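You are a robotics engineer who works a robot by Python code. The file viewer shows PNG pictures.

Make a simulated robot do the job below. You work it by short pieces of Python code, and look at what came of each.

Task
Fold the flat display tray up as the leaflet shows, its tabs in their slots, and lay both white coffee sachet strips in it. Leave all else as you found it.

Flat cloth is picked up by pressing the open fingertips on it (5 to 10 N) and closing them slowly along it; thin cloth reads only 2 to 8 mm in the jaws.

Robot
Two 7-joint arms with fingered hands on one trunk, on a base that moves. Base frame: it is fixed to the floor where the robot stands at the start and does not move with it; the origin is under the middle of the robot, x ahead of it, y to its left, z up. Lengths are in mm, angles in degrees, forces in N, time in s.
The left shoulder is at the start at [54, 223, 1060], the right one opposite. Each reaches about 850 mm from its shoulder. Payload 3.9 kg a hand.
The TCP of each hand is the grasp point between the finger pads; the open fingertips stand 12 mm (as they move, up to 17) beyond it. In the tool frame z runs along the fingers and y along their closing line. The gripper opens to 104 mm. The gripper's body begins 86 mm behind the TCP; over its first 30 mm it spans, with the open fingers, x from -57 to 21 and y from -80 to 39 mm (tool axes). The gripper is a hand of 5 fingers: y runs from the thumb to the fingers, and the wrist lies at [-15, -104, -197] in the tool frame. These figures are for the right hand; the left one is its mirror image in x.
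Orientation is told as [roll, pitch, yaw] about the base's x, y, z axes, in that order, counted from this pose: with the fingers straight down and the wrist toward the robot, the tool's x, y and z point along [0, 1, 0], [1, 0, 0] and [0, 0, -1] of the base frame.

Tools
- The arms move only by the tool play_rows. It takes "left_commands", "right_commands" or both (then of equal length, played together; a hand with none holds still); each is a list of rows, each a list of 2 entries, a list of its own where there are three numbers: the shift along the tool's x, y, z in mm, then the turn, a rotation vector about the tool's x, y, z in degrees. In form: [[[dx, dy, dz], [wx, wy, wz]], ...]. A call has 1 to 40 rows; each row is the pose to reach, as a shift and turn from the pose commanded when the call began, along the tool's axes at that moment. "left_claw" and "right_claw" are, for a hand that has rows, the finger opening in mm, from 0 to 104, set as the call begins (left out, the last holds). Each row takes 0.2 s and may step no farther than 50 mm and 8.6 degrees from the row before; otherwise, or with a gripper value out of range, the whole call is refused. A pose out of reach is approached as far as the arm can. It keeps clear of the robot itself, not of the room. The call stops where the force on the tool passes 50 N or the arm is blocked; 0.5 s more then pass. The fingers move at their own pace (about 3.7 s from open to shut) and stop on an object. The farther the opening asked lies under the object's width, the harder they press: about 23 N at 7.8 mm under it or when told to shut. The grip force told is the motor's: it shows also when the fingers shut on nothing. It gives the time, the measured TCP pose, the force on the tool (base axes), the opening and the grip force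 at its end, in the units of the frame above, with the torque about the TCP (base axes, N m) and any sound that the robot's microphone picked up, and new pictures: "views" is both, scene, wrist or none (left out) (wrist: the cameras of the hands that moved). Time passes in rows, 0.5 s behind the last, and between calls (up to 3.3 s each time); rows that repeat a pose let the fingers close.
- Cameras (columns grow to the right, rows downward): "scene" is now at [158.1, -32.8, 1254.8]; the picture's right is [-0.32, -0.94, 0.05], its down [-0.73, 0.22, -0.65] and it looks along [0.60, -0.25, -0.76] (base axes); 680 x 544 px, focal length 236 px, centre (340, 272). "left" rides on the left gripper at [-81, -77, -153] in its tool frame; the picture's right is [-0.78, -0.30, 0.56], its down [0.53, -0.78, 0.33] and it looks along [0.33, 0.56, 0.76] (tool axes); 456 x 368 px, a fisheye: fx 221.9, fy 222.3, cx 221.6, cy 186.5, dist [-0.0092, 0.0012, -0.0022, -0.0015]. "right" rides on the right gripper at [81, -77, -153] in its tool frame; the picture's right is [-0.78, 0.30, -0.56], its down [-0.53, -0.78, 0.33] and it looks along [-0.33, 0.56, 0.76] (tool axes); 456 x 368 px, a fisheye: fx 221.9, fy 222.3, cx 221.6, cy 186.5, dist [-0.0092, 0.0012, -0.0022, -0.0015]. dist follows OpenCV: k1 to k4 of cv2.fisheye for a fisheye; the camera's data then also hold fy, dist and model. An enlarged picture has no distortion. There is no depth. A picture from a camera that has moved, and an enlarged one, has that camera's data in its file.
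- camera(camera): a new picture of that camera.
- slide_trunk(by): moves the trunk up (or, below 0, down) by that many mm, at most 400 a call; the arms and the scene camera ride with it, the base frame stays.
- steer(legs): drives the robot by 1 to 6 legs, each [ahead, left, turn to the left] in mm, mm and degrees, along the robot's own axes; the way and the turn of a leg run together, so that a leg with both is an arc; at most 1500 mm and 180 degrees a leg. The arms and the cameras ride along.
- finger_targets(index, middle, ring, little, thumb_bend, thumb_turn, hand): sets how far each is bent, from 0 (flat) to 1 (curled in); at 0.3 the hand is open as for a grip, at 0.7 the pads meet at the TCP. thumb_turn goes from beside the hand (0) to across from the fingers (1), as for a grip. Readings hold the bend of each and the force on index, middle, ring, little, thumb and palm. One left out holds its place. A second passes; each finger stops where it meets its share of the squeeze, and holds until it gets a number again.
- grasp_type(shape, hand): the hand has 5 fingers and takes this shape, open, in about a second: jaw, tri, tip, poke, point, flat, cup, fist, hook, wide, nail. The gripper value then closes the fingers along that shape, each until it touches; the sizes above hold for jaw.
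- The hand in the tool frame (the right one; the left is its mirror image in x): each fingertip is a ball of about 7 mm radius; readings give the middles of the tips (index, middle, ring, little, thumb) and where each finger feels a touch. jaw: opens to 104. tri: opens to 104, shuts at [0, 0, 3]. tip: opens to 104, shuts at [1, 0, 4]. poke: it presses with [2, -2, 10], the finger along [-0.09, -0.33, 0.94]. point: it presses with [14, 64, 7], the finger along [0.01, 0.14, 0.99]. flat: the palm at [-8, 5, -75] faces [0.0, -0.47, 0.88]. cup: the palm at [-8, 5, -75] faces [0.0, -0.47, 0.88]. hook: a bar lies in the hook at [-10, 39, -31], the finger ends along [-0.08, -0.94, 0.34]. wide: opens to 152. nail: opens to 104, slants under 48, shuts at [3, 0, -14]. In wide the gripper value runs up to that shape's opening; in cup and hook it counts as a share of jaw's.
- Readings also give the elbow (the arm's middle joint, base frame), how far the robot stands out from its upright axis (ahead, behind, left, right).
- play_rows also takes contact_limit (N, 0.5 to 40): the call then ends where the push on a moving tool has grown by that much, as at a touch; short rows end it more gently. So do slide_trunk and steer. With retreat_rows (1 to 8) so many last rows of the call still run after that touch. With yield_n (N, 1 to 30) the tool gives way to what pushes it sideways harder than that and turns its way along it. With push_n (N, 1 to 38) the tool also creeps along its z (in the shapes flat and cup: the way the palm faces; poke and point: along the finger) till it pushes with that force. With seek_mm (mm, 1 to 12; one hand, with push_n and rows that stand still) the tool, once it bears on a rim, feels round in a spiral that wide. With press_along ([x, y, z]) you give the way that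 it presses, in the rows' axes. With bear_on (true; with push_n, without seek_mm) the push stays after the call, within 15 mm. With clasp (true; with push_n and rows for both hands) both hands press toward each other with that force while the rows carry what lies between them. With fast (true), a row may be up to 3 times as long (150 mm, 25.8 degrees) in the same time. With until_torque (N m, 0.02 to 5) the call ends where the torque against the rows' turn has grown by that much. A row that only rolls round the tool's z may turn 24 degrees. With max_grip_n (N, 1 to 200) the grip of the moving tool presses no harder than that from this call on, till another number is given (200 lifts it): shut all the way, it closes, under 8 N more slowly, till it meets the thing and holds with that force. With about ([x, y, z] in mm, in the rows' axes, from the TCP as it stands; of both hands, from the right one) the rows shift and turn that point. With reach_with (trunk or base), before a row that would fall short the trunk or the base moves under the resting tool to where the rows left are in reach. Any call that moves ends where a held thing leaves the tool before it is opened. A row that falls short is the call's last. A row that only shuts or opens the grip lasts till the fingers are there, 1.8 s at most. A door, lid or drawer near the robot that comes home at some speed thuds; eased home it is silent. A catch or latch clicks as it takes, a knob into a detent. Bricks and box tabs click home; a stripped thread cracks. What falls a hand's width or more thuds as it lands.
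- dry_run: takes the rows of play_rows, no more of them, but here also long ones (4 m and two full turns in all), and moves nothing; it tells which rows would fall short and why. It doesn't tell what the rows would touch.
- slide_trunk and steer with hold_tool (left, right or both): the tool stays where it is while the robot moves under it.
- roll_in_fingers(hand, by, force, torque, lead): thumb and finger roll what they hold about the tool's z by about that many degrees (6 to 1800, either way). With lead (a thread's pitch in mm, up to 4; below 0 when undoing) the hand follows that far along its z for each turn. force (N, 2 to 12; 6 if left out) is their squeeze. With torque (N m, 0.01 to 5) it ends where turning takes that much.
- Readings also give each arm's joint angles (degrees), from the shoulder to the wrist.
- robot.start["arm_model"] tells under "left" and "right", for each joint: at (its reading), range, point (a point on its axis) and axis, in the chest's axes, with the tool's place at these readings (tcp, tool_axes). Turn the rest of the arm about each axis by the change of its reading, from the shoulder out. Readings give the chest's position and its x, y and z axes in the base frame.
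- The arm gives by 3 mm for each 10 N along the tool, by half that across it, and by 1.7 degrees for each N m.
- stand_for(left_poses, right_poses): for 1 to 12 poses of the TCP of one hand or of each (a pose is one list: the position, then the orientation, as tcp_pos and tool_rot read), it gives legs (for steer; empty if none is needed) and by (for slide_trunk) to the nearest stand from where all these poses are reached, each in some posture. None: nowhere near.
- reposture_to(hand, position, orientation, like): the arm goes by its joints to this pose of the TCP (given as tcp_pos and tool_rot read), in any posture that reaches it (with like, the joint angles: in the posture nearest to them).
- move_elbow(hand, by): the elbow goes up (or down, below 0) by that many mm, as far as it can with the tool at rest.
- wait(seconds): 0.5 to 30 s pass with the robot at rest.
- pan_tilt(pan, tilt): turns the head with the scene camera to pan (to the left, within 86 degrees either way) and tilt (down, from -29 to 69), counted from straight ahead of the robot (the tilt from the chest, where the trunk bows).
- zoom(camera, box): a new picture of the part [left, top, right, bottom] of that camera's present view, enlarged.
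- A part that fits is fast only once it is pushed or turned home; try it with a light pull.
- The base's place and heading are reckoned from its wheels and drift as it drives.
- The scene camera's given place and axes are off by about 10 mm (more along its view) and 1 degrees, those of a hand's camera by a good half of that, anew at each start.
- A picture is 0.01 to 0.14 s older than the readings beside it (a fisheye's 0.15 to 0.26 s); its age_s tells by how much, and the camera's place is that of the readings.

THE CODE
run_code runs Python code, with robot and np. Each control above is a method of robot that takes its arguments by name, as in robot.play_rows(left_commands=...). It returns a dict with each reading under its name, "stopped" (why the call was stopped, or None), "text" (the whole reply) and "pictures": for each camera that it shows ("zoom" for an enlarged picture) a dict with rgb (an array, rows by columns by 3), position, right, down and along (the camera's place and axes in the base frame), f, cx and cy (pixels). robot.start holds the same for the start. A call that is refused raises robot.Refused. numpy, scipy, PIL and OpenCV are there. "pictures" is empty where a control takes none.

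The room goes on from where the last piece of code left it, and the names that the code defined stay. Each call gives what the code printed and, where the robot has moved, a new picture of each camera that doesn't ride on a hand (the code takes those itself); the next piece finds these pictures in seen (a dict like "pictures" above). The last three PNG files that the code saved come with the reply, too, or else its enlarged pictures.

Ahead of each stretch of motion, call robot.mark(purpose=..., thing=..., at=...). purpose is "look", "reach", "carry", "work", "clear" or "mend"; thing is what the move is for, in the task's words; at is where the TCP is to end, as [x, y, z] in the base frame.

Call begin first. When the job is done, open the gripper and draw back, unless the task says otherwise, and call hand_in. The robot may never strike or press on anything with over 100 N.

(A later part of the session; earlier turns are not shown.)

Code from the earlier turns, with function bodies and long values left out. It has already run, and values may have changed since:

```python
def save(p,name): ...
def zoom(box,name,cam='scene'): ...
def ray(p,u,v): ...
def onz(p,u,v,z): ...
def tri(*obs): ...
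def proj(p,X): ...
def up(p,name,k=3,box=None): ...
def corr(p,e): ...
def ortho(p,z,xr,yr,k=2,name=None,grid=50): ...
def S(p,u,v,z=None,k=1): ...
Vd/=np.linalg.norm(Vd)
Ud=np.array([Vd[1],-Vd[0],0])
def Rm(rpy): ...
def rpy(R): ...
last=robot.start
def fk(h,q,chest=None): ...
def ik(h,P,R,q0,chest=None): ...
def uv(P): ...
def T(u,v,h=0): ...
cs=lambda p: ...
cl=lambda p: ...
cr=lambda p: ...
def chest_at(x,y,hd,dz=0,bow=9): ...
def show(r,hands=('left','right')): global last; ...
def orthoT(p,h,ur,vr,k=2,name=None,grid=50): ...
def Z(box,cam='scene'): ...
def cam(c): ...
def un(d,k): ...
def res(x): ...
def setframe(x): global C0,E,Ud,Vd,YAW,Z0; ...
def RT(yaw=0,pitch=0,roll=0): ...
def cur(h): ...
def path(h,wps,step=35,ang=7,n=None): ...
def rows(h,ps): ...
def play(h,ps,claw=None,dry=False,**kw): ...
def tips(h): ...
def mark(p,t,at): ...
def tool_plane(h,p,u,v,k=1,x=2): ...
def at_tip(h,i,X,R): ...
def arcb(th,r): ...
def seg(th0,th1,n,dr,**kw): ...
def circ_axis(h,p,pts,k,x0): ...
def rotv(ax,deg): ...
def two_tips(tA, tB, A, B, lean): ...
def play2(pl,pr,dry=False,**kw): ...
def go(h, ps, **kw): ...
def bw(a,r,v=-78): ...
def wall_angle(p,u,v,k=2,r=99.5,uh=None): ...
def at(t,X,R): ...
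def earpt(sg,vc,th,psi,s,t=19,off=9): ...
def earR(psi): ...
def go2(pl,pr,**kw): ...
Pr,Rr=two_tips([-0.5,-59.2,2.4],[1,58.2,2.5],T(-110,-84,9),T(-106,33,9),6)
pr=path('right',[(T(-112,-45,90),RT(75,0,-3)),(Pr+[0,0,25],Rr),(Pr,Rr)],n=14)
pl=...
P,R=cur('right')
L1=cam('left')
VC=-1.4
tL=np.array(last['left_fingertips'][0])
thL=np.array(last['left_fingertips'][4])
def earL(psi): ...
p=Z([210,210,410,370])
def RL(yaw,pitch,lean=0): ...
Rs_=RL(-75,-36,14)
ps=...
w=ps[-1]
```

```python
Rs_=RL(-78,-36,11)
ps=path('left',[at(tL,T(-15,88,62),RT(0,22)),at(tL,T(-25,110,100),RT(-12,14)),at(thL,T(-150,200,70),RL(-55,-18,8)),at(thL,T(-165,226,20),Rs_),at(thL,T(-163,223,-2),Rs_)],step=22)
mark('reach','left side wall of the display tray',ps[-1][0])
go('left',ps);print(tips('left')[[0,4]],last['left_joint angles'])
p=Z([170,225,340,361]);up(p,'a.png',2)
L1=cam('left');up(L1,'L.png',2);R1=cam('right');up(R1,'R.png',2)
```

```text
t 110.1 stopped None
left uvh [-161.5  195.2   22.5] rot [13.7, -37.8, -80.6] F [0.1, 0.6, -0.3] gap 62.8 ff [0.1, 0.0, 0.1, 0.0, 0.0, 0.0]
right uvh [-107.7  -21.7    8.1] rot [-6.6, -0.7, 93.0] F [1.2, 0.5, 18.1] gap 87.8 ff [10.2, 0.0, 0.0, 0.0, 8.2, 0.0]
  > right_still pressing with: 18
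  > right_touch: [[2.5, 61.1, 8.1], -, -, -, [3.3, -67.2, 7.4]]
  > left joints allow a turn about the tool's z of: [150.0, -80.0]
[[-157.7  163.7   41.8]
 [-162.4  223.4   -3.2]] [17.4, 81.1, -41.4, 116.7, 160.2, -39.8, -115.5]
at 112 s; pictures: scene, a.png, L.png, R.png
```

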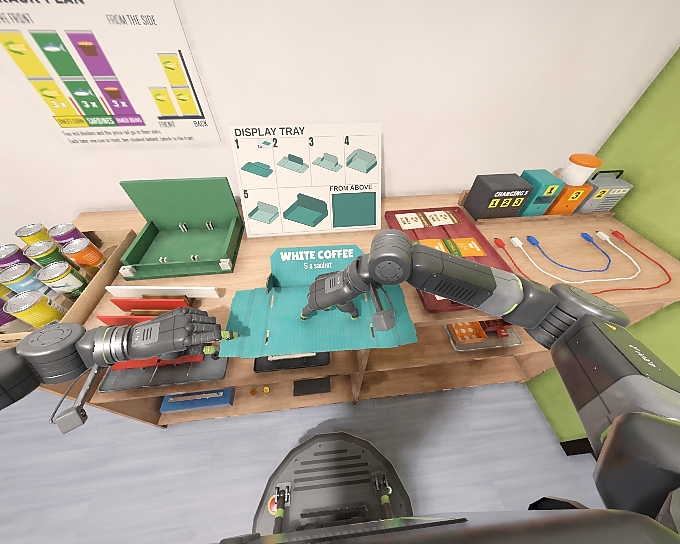

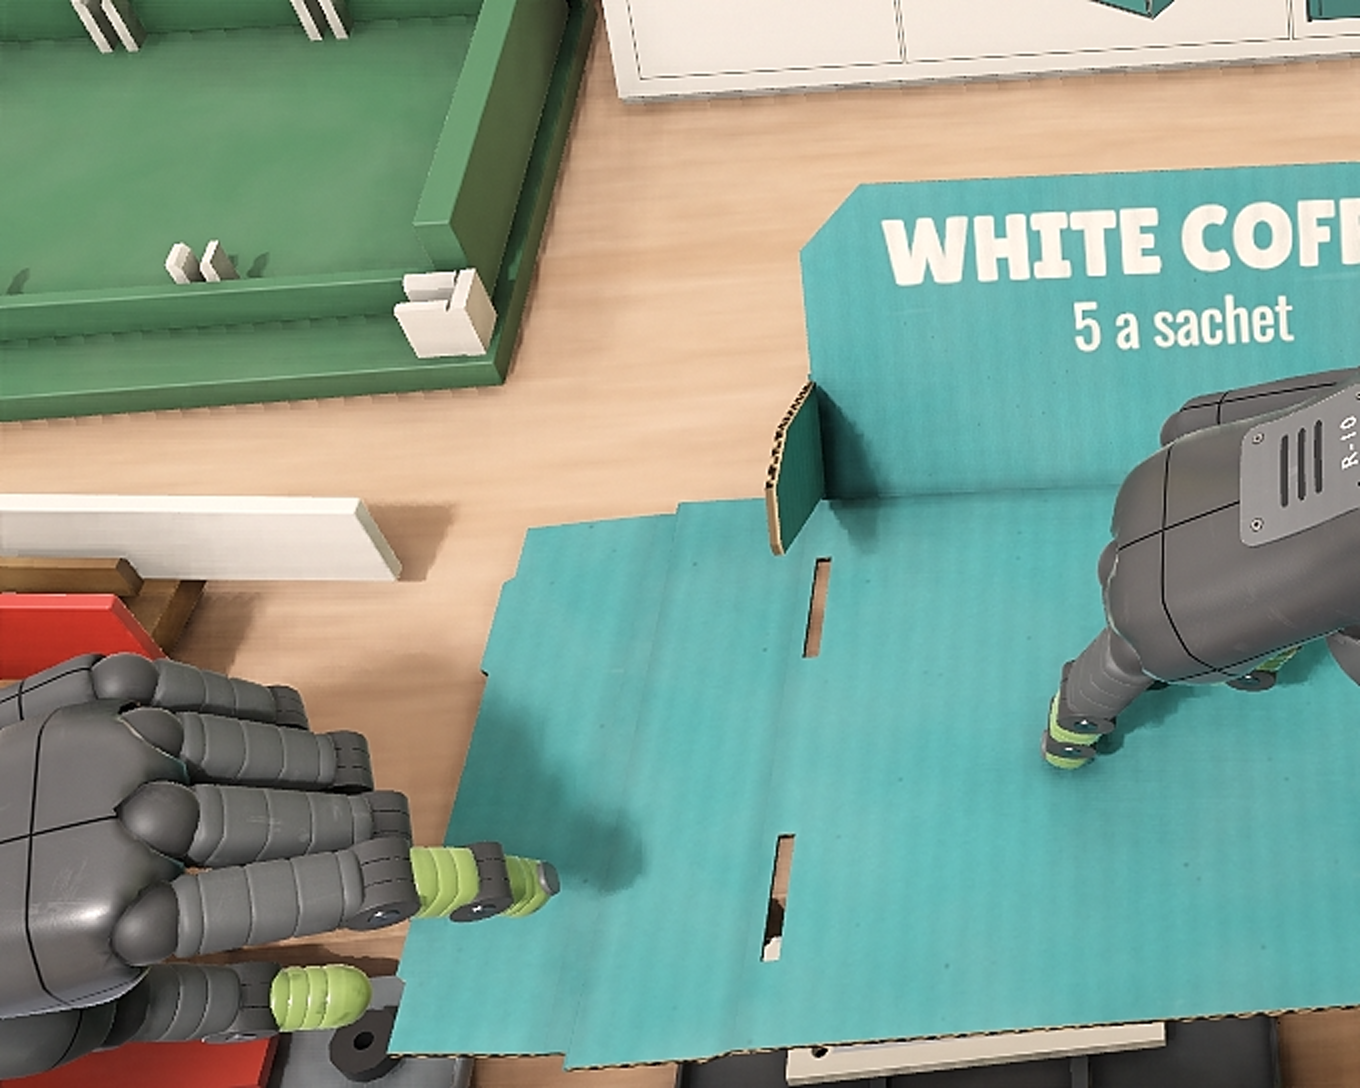

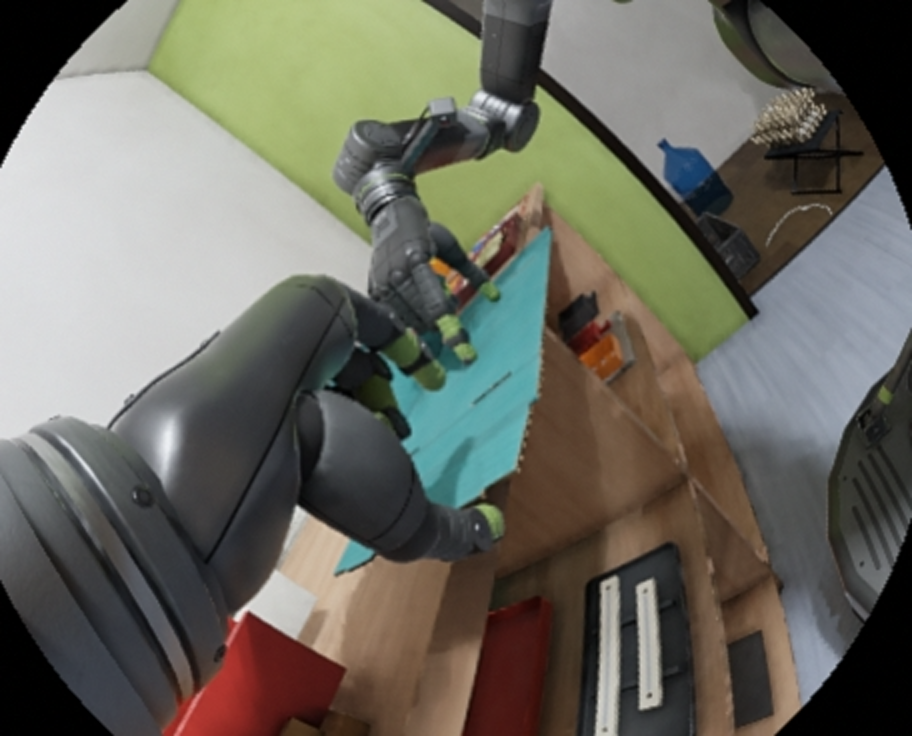

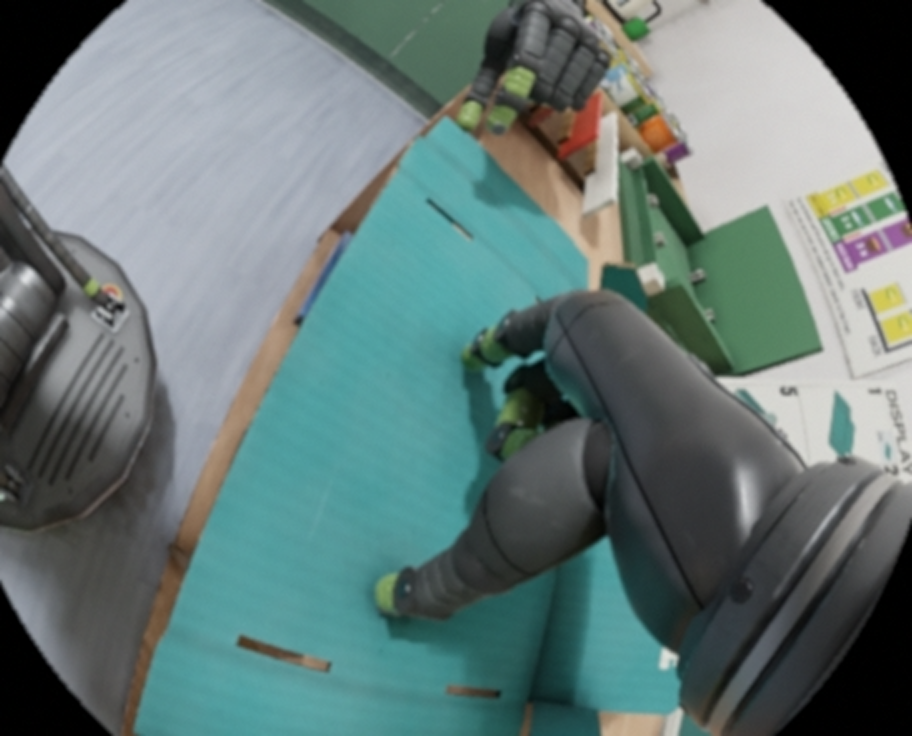

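```python
VH=VC+121.8
def sideL(a,r,u=-162): a=np.radians(a);return T(u,VH+r*np.cos(a),-1.4+r*np.sin(a))
def wL(a): return at(thL,sideL(a,np.interp(a,[-10,30,100],[80,78,73])),RL(np.interp(a,[0,90],[-78,-86]),np.interp(a,[0,90],[-36,-27]),np.interp(a,[0,90],[11,6])))
ps=[at(thL,T(-162,219,-13),Rs_),at(thL,T(-162,209,-17),Rs_),at(thL,T(-162,199,-17),Rs_)]+[wL(a) for a in [-6,1,9,18,28,38,48,58,67,74,79]]
play('left',ps,dry=True)
mark('work','left side wall of the display tray',wL(98)[0])
go('left',ps);print(tips('left')[[0,4]])
R1=cam('right');L1=cam('left');im1=np.hstack([L1['rgb'],R1['rgb']])
go('left',[wL(a) for a in np.arange(82,101,3)],contact_limit=3);print(tips('left')[[0,4]])
p=Z([200,225,360,353]);up(p,'a.png',2)
L1=cam('left');R1=cam('right');up({'rgb':np.vstack([im1,np.hstack([L1['rgb'],R1['rgb']])])},'LR.png',1.6)
```

```text
every row is in reach
left fingertips at the last pose, as now bent (base frame): [[436.0, -66.0, 959.0], [430.0, -5.0, 985.0], [444.0, 4.0, 992.0], [453.0, 10.0, 999.0], [427.0, 0.0, 924.0]]
t 117.1 stopped None
left uvh [-162.2  103.4   93.2] rot [7.7, -28.0, -82.9] F [-0.4, 2.8, 1.3] gap 61.5 ff [0.0, 0.1, 0.0, 0.1, 2.0, 0.2]
right uvh [-107.5  -21.6    8.2] rot [-6.6, -0.7, 93.0] F [1.3, -1.6, 18.4] gap 88.3 ff [9.7, 0.1, 0.1, 0.0, 8.8, 0.0]
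  > left_touch: [-, -, -, -, [0.5, -30.5, 6.8]]
  > right_still pressing with: 18
  > right_touch: [[3.2, 60.1, 8.0], -, -, -, [4.0, -67.3, 6.7]]
  > left joints allow a turn about the tool's z of: [180.0, -20.0]
[[-160.    68.9  106.7]
 [-162.1  133.5   73.4]]
t 119.5 stopped None
left uvh [-161.6   74.5   91.4] rot [6.5, -27.5, -83.4] F [0.9, 1.4, 1.3] gap 61.2 ff [0.0, 0.1, 0.1, 0.0, 2.0, 0.0]
right uvh [-107.5  -21.7    8.2] rot [-6.4, -0.5, 93.3] F [0.5, -0.1, 18.2] gap 88.7 ff [9.7, 0.1, 0.0, 0.0, 8.7, 0.0]
  > left_touch: [-, -, -, -, [-1.3, -32.8, 8.6]]
  > right_still pressing with: 18
  > right_touch: [[3.1, 59.9, 8.3], -, -, -, [3.9, -67.4, 6.9]]
  > left joints allow a turn about the tool's z of: [180.0, -20.0]
[[-159.9   39.9  104.6]
 [-161.5  106.8   71. ]]
at 121 s; pictures: scene, a.png, LR.png
```

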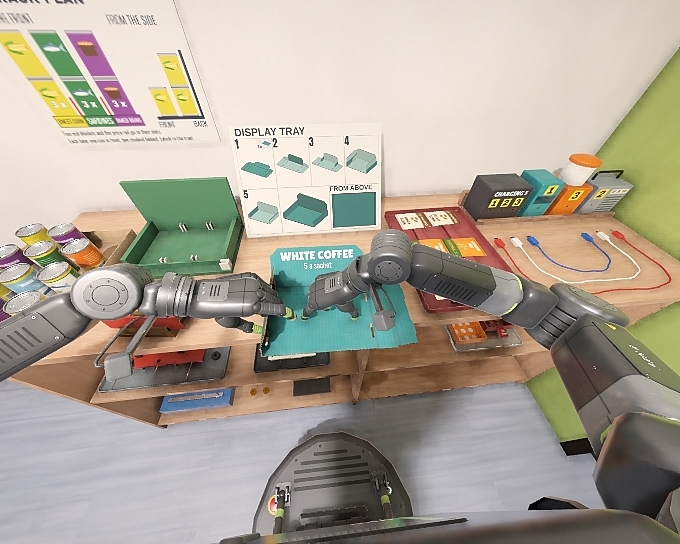

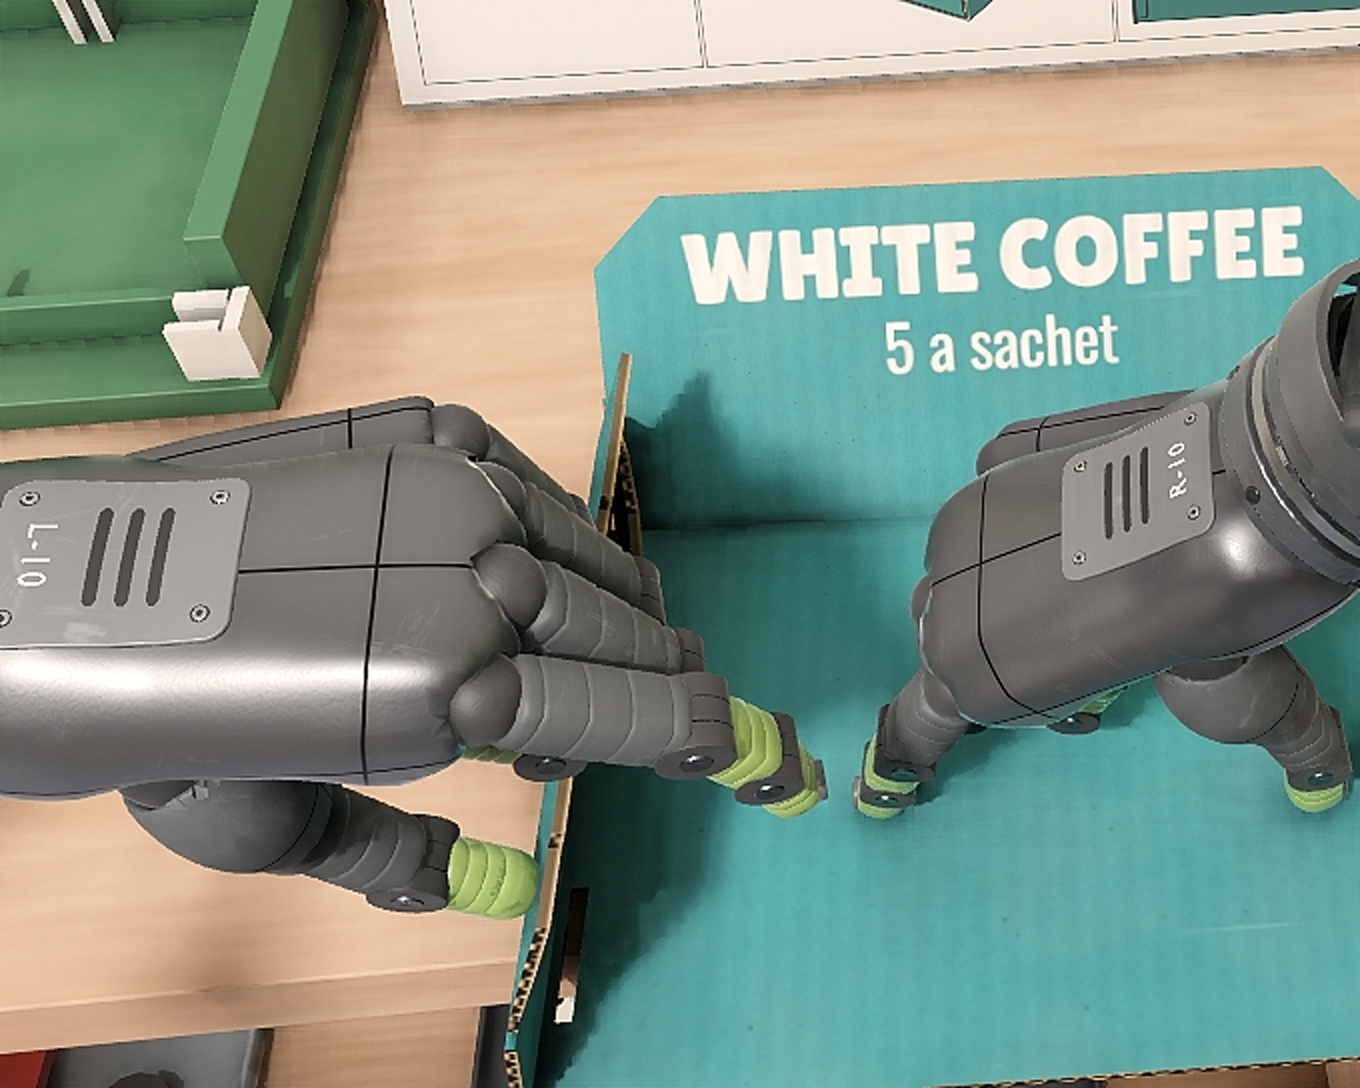

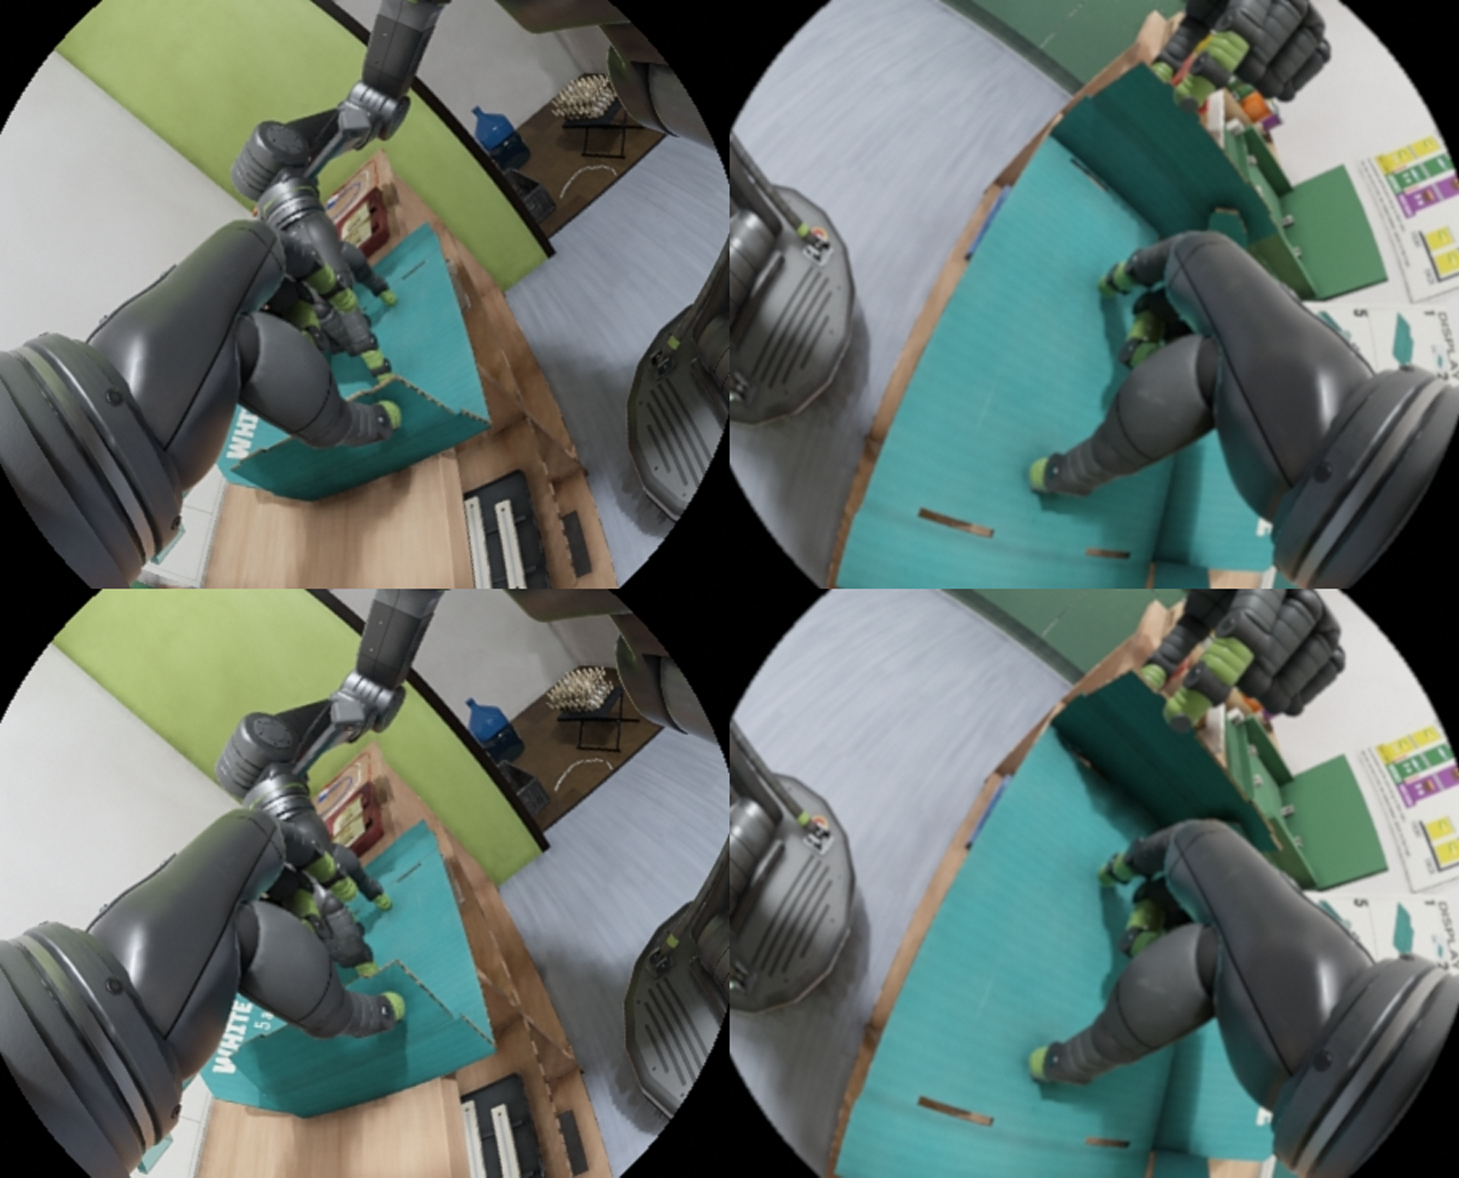

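```python
def gripL(h1,psi,pitch,d=31.5,u=-155):
    a,b=np.radians([h1,psi]);return at([-1,0,4],T(u,VH+41.5*np.cos(a)+d*np.cos(b),-1.4+41.5*np.sin(a)+d*np.sin(b)),RL(-90,pitch,6))
ps=path('left',[gripL(95,105,11)],n=10);ps+=ps[-1:]
play('left',ps+[gripL(25,135,20)],dry=True)
mark('work','left side wall of the display tray',ps[-1][0])
go('left',ps,claw=0);print(tips('left')[[0,4]],last['left_fingertips'],last['left_grasp_force'])
p=Z([200,225,360,353]);up(p,'a.png',2)
L1=cam('left');R1=cam('right');up({'rgb':np.hstack([L1['rgb'],R1['rgb']])},'LR.png',1.6)
```

```text
every row is in reach
left fingertips at the last pose, as now bent (base frame): [[440.0, -32.0, 877.0], [440.0, -11.0, 940.0], [455.0, -10.0, 950.0], [466.0, -10.0, 958.0], [428.0, 37.0, 903.0]]
t 125.8 stopped None
left uvh [-155.   107.    71.7] rot [6.4, 10.8, -83.1] F [0.5, 0.9, 0.9] gap 20.9 ff [0.1, 0.1, 0.0, 0.0, 1.0, 0.0]
right uvh [-107.4  -22.     8.2] rot [-6.4, -0.5, 93.3] F [0.7, -0.1, 19.0] gap 88.0 ff [9.2, 0.1, 0.0, 0.0, 9.7, 0.0]
  > left_touch: [-, -, -, -, [-0.8, -21.9, -0.3]]
  > right_still pressing with: 18
  > right_touch: [[2.9, 61.5, 7.9], -, -, -, [4.6, -65.9, 7.1]]
  > left joints allow a turn about the tool's z of: [180.0, -50.0]
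[[-158.   109.5   70.7]
 [-156.9  136.2   75.3]] [[-3.1, -2.3, 1.1], [7.7, -4.1, -48.5], [25.0, -7.2, -55.4], [37.0, -8.4, -61.7], [-1.5, -29.4, 1.8]] 22.7
at 127 s; pictures: scene, a.png, LR.png
```

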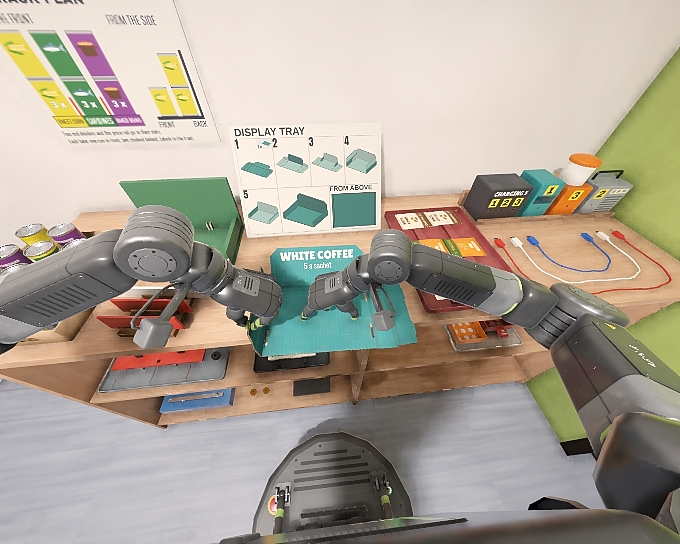

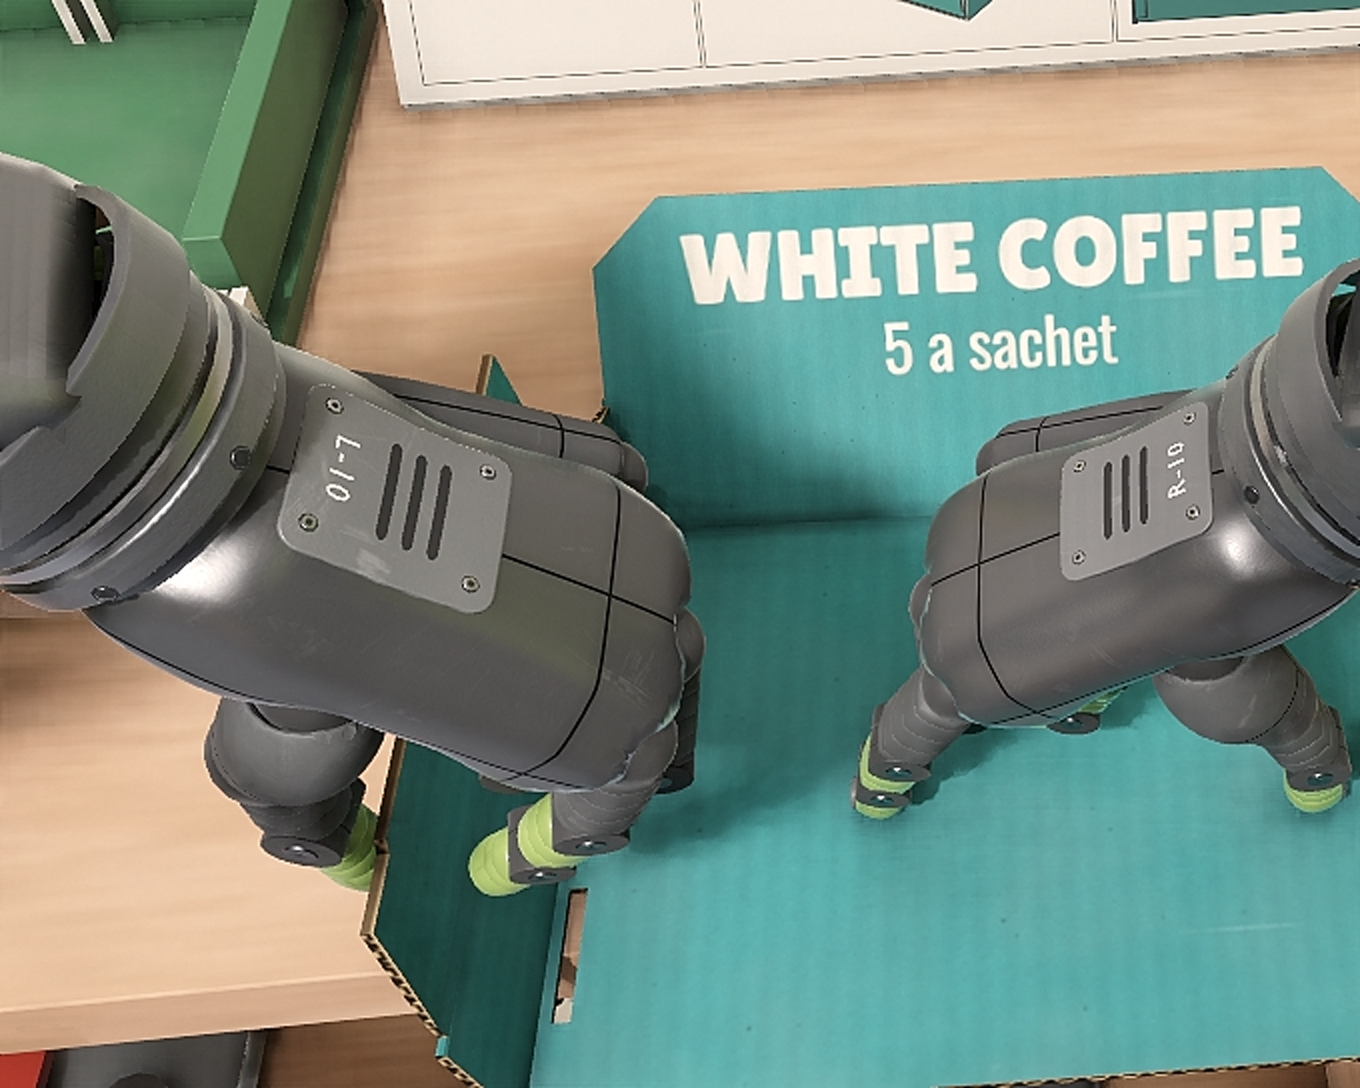

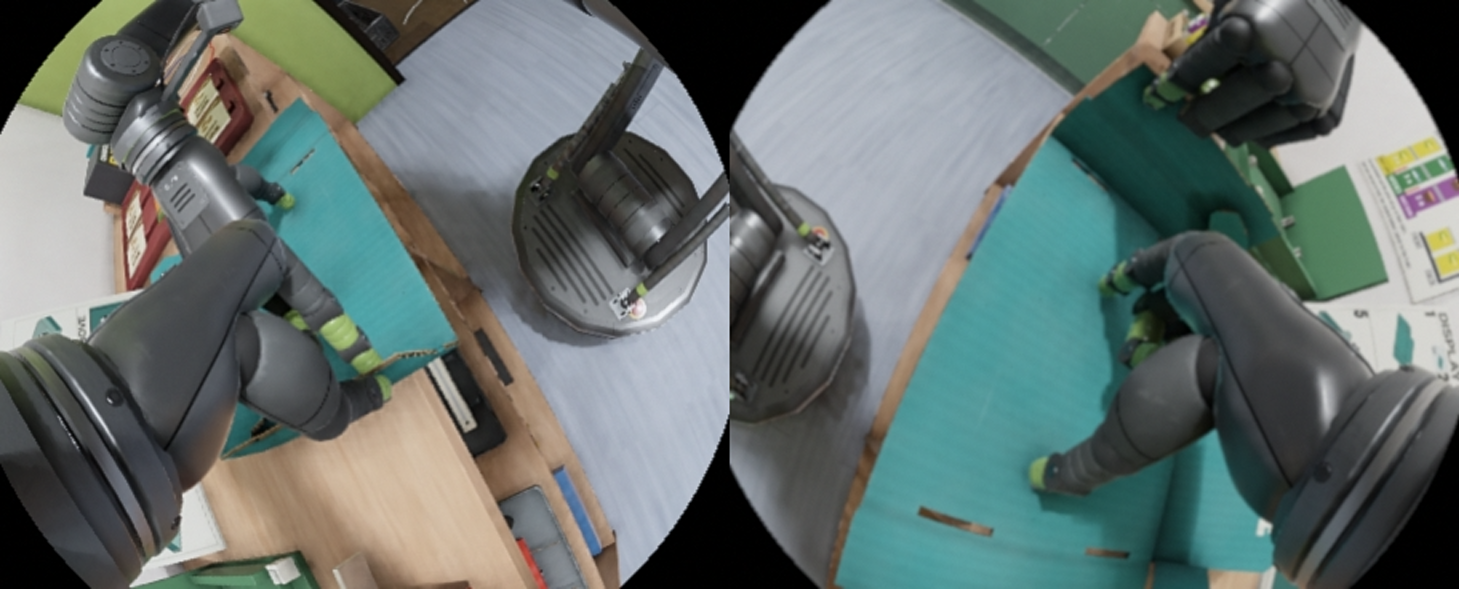

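```python
show(robot.wait(seconds=0.5));print(tips('left')[[0,4]],last['left_fingertips'],last['left_bend'])
```

```text
t 129.6 stopped None
left uvh [-154.3  107.9   73. ] rot [6.3, 10.7, -82.9] F [0.5, 1.0, 3.7] gap 0.6 ff [18.7, 0.0, 0.0, 0.0, 19.9, 0.1]
right uvh [-107.4  -22.     8.2] rot [-6.5, -0.5, 93.2] F [0.7, -0.5, 19.0] gap 88.6 ff [9.5, 0.0, 0.1, 0.1, 9.3, 0.0]
  > left_mean force: [-0.37, 1.21, 3.72]
  > left_touch: [[-4.2, -13.4, 0.5], -, -, -, [-1.3, -16.6, 0.7]]
  > right_mean force: [0.94, 0.34, 18.98]
  > right_still pressing with: 18
  > right_touch: [[3.3, 60.0, 8.0], -, -, -, [3.8, -66.0, 7.1]]
[[-158.5  116.8   75.7]
 [-155.5  129.5   74.9]] [[-3.9, -9.3, -1.4], [8.0, -3.1, -59.5], [24.7, -4.3, -66.0], [37.6, -5.5, -69.9], [-0.9, -21.6, 2.1]] [0.74, 1.0, 1.0, 1.0, 0.58, 1.0]
at 130 s; pictures: scene
```

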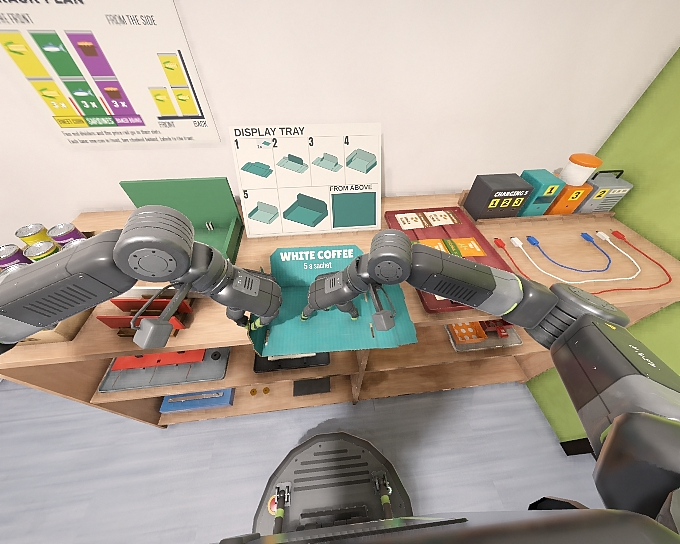

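```python
gp=(np.array(last['left_fingertips'][0])+last['left_fingertips'][4])/2
def gripL(h1,psi,pitch,d=35,u=-157):
    a,b=np.radians([h1,psi]);return at(gp,T(u,VH+41.5*np.cos(a)+d*np.cos(b),-1.4+41.5*np.sin(a)+d*np.sin(b)),RL(-89,pitch,6))
ps=path('left',[gripL(*k) for k in [(80,100,20),(74,108,26),(65,116,29),(55,123,31),(43,129,32),(32,133,32),(26,135,32)]],step=4,ang=4)
mark('work','left side wall of the display tray',ps[-1][0])
go('left',ps,contact_limit=30);print(tips('left')[[0,4]],last['left_fingertips'],last['left_torque'])
p=Z([200,225,360,353]);up(p,'a.png',2)
L1=cam('left');R1=cam('right');up({'rgb':np.hstack([L1['rgb'],R1['rgb']])},'LR.png',1.6)
g=Z([190,180,330,320],'left');up(g,'g.png',2)
```

```text
t 132.8 stopped None
left uvh [-154.   121.1   38.1] rot [7.2, 32.2, -79.3] F [-1.3, 3.1, 7.5] gap 0.6 ff [14.7, 0.0, 0.1, 0.0, 21.1, 0.0]
right uvh [-106.7  -24.2    9.3] rot [-6.5, -0.5, 93.3] F [0.2, -0.5, 17.5] gap 88.7 ff [9.7, 0.1, 0.0, 0.0, 8.8, 0.0]
  > left_touch: [[-4.0, -14.2, -1.8], -, -, -, [-0.5, -17.5, 3.5]]
  > right_still pressing with: 18
  > right_touch: [[3.8, 58.9, 7.6], -, -, -, [3.5, -66.5, 7.6]]
  > left joints allow a turn about the tool's z of: [110.0, -150.0]
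[[-158.6  128.1   43.8]
 [-155.5  140.7   47.9]] [[-3.9, -9.3, -1.4], [8.0, -3.1, -59.5], [24.7, -4.3, -66.0], [37.6, -5.5, -69.9], [-0.1, -21.9, 2.2]] [0.17, 0.05, 0.02]
at 135 s; pictures: scene, a.png, LR.png, g.png
```

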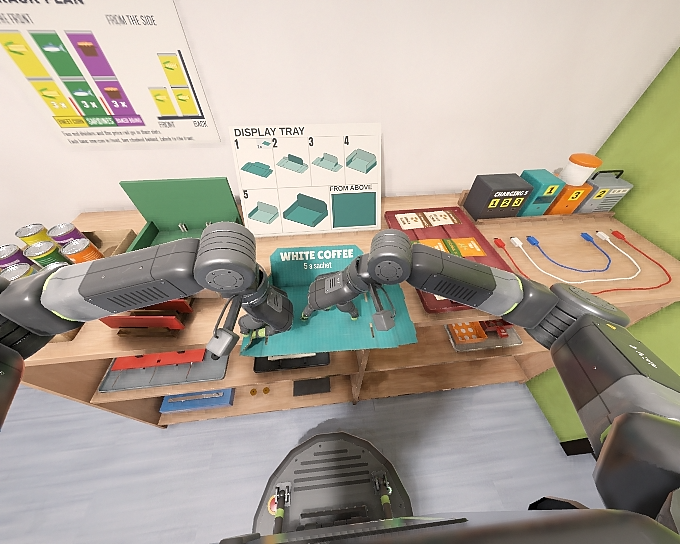

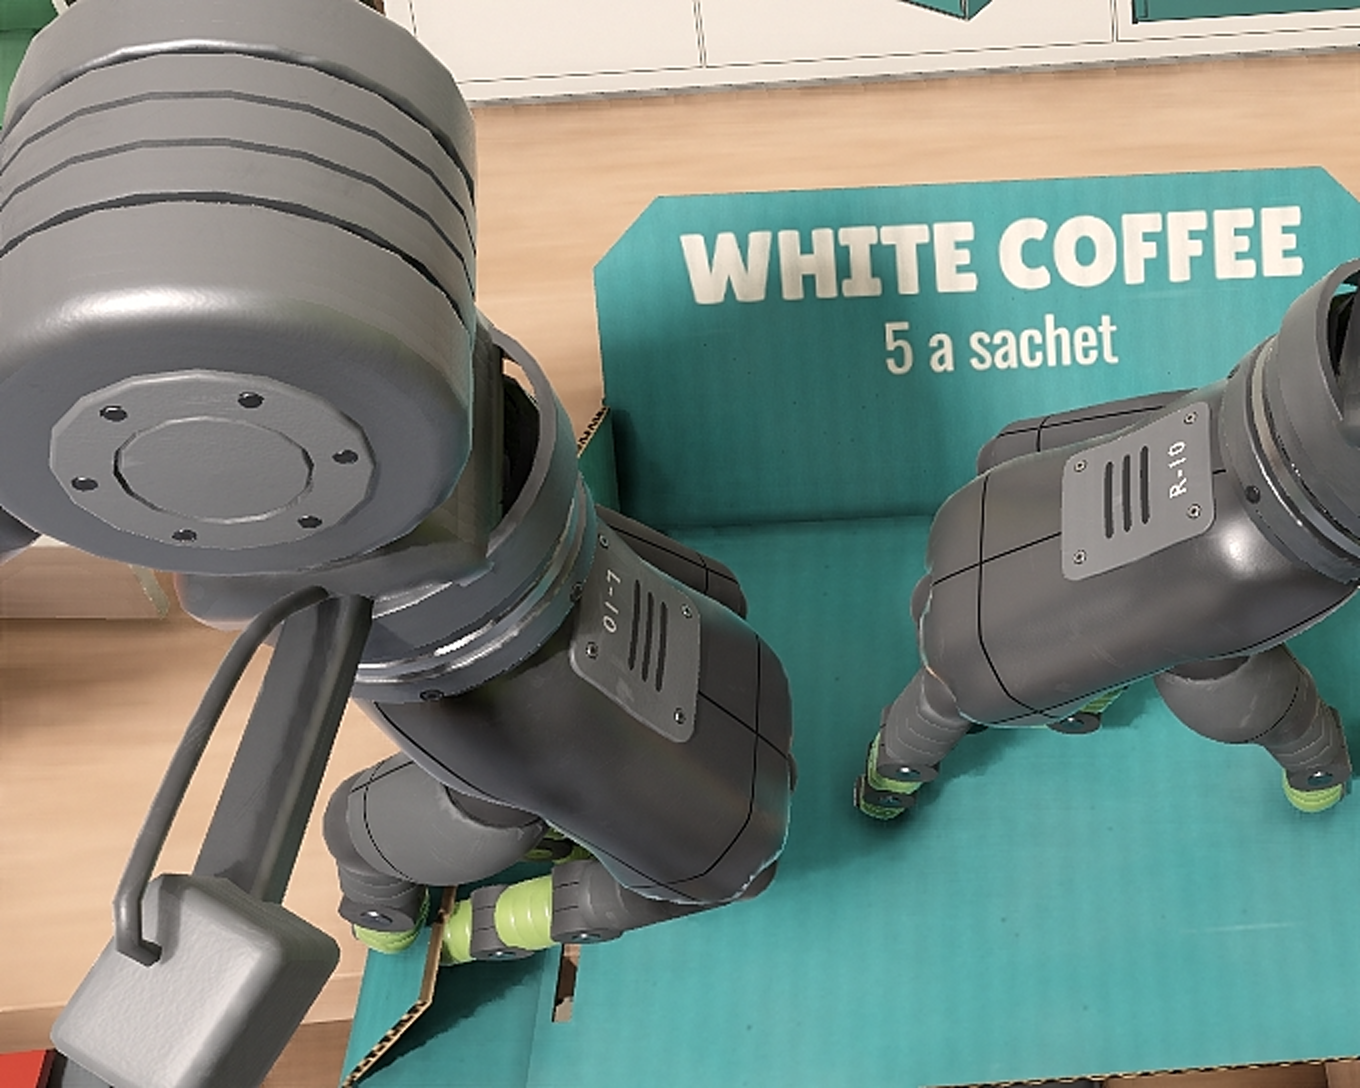

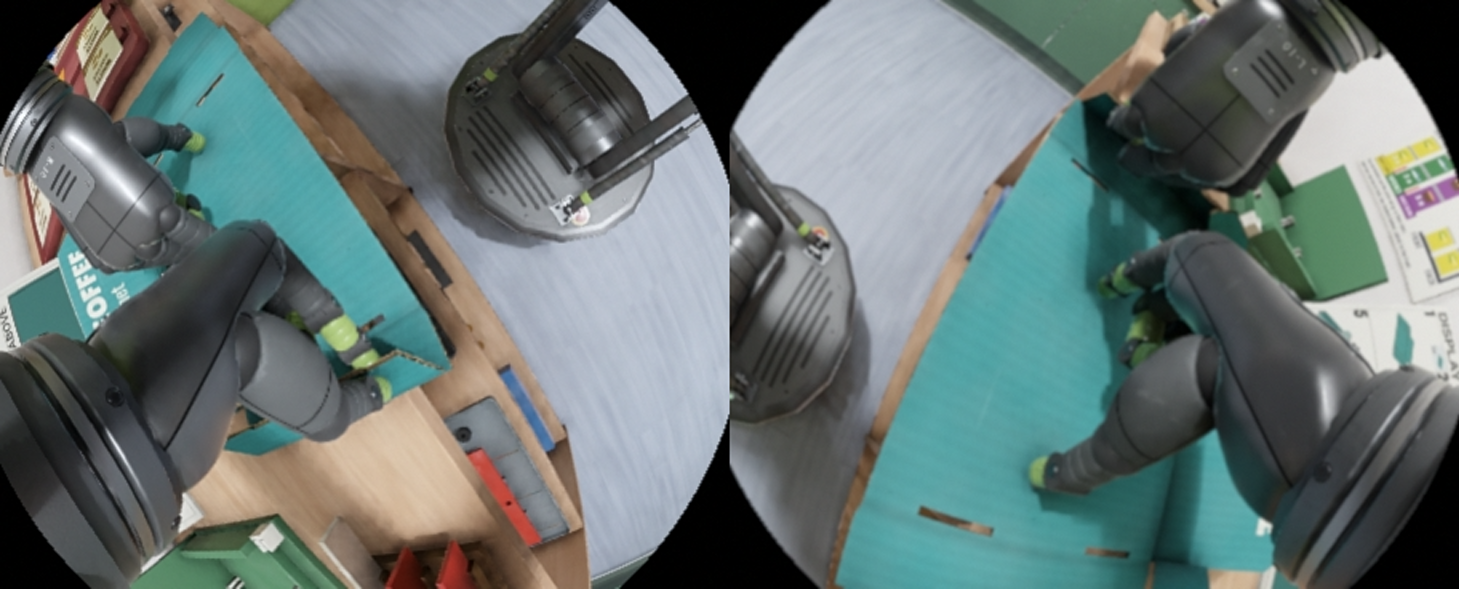

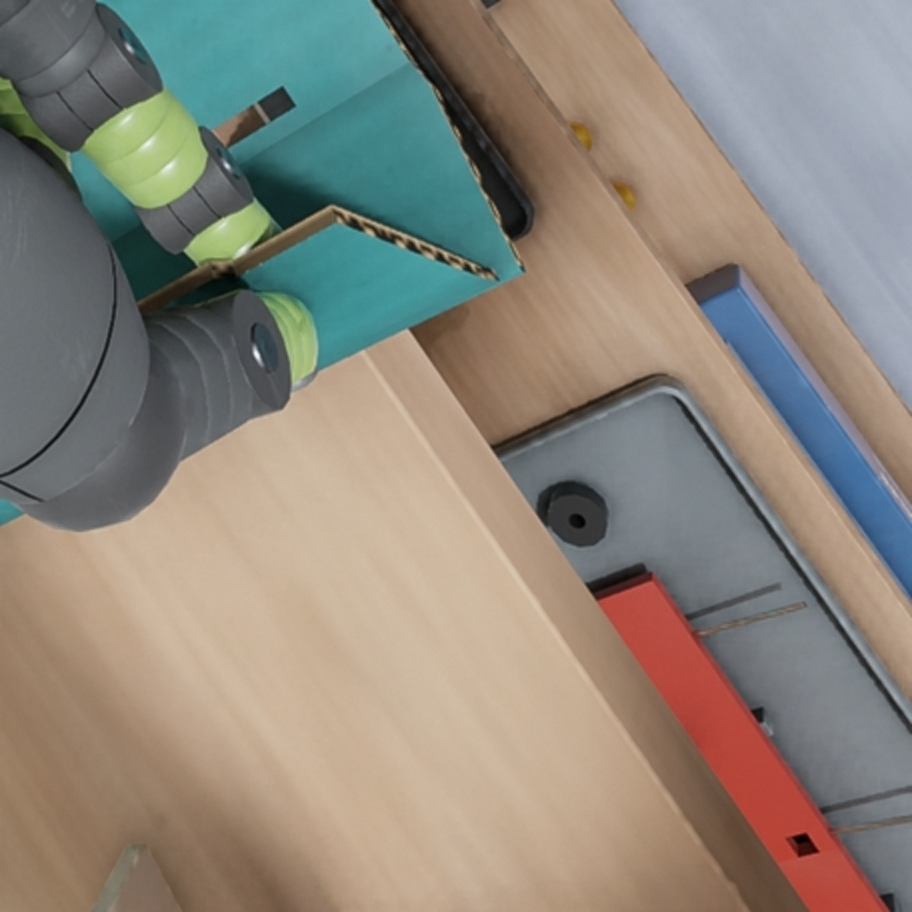

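```python
def onu(p,x,y,u,k=2):
    o,d=ray(p,(x+.5)/k-.5,(y+.5)/k-.5);t=(u-uv(o)[0])/(d@Ud);return uv(o+t*d)
def profile(p,ptsu,k=2):
    Q=np.array([onu(p,*q,k=k) for q in ptsu]);D=np.diff(Q,axis=0)
    print(Q);print('len',np.hypot(D[:,1],D[:,2]),'dir',np.degrees(np.arctan2(D[:,2],D[:,1])))
for f in (cl,lambda x:x): profile(f(g),[(412,62,-184.7),(521,270,-186.3),(495,276,-182),(333,213,-178.7)])
g2=Z([255,195,305,245],'left');up(g2,'g.png',2)
p=Z([232,325,277,361]);up(p,'a.png',2)
```

```text
[[-184.7  115.1    3.1]
 [-186.3  151.9   21.2]
 [-182.   150.9   21.2]
 [-178.7  123.7   54.2]]
len [40.9  1.  42.8] dir [ 26.1 177.5 129.5]
[[-184.7  115.3  -18.1]
 [-186.3  155.5   -0.5]
 [-182.   154.2    0.7]
 [-178.7  125.    37.5]]
len [43.9  1.7 47. ] dir [ 23.7 139.6 128.4]
at 137 s; pictures: g.png, a.png
```

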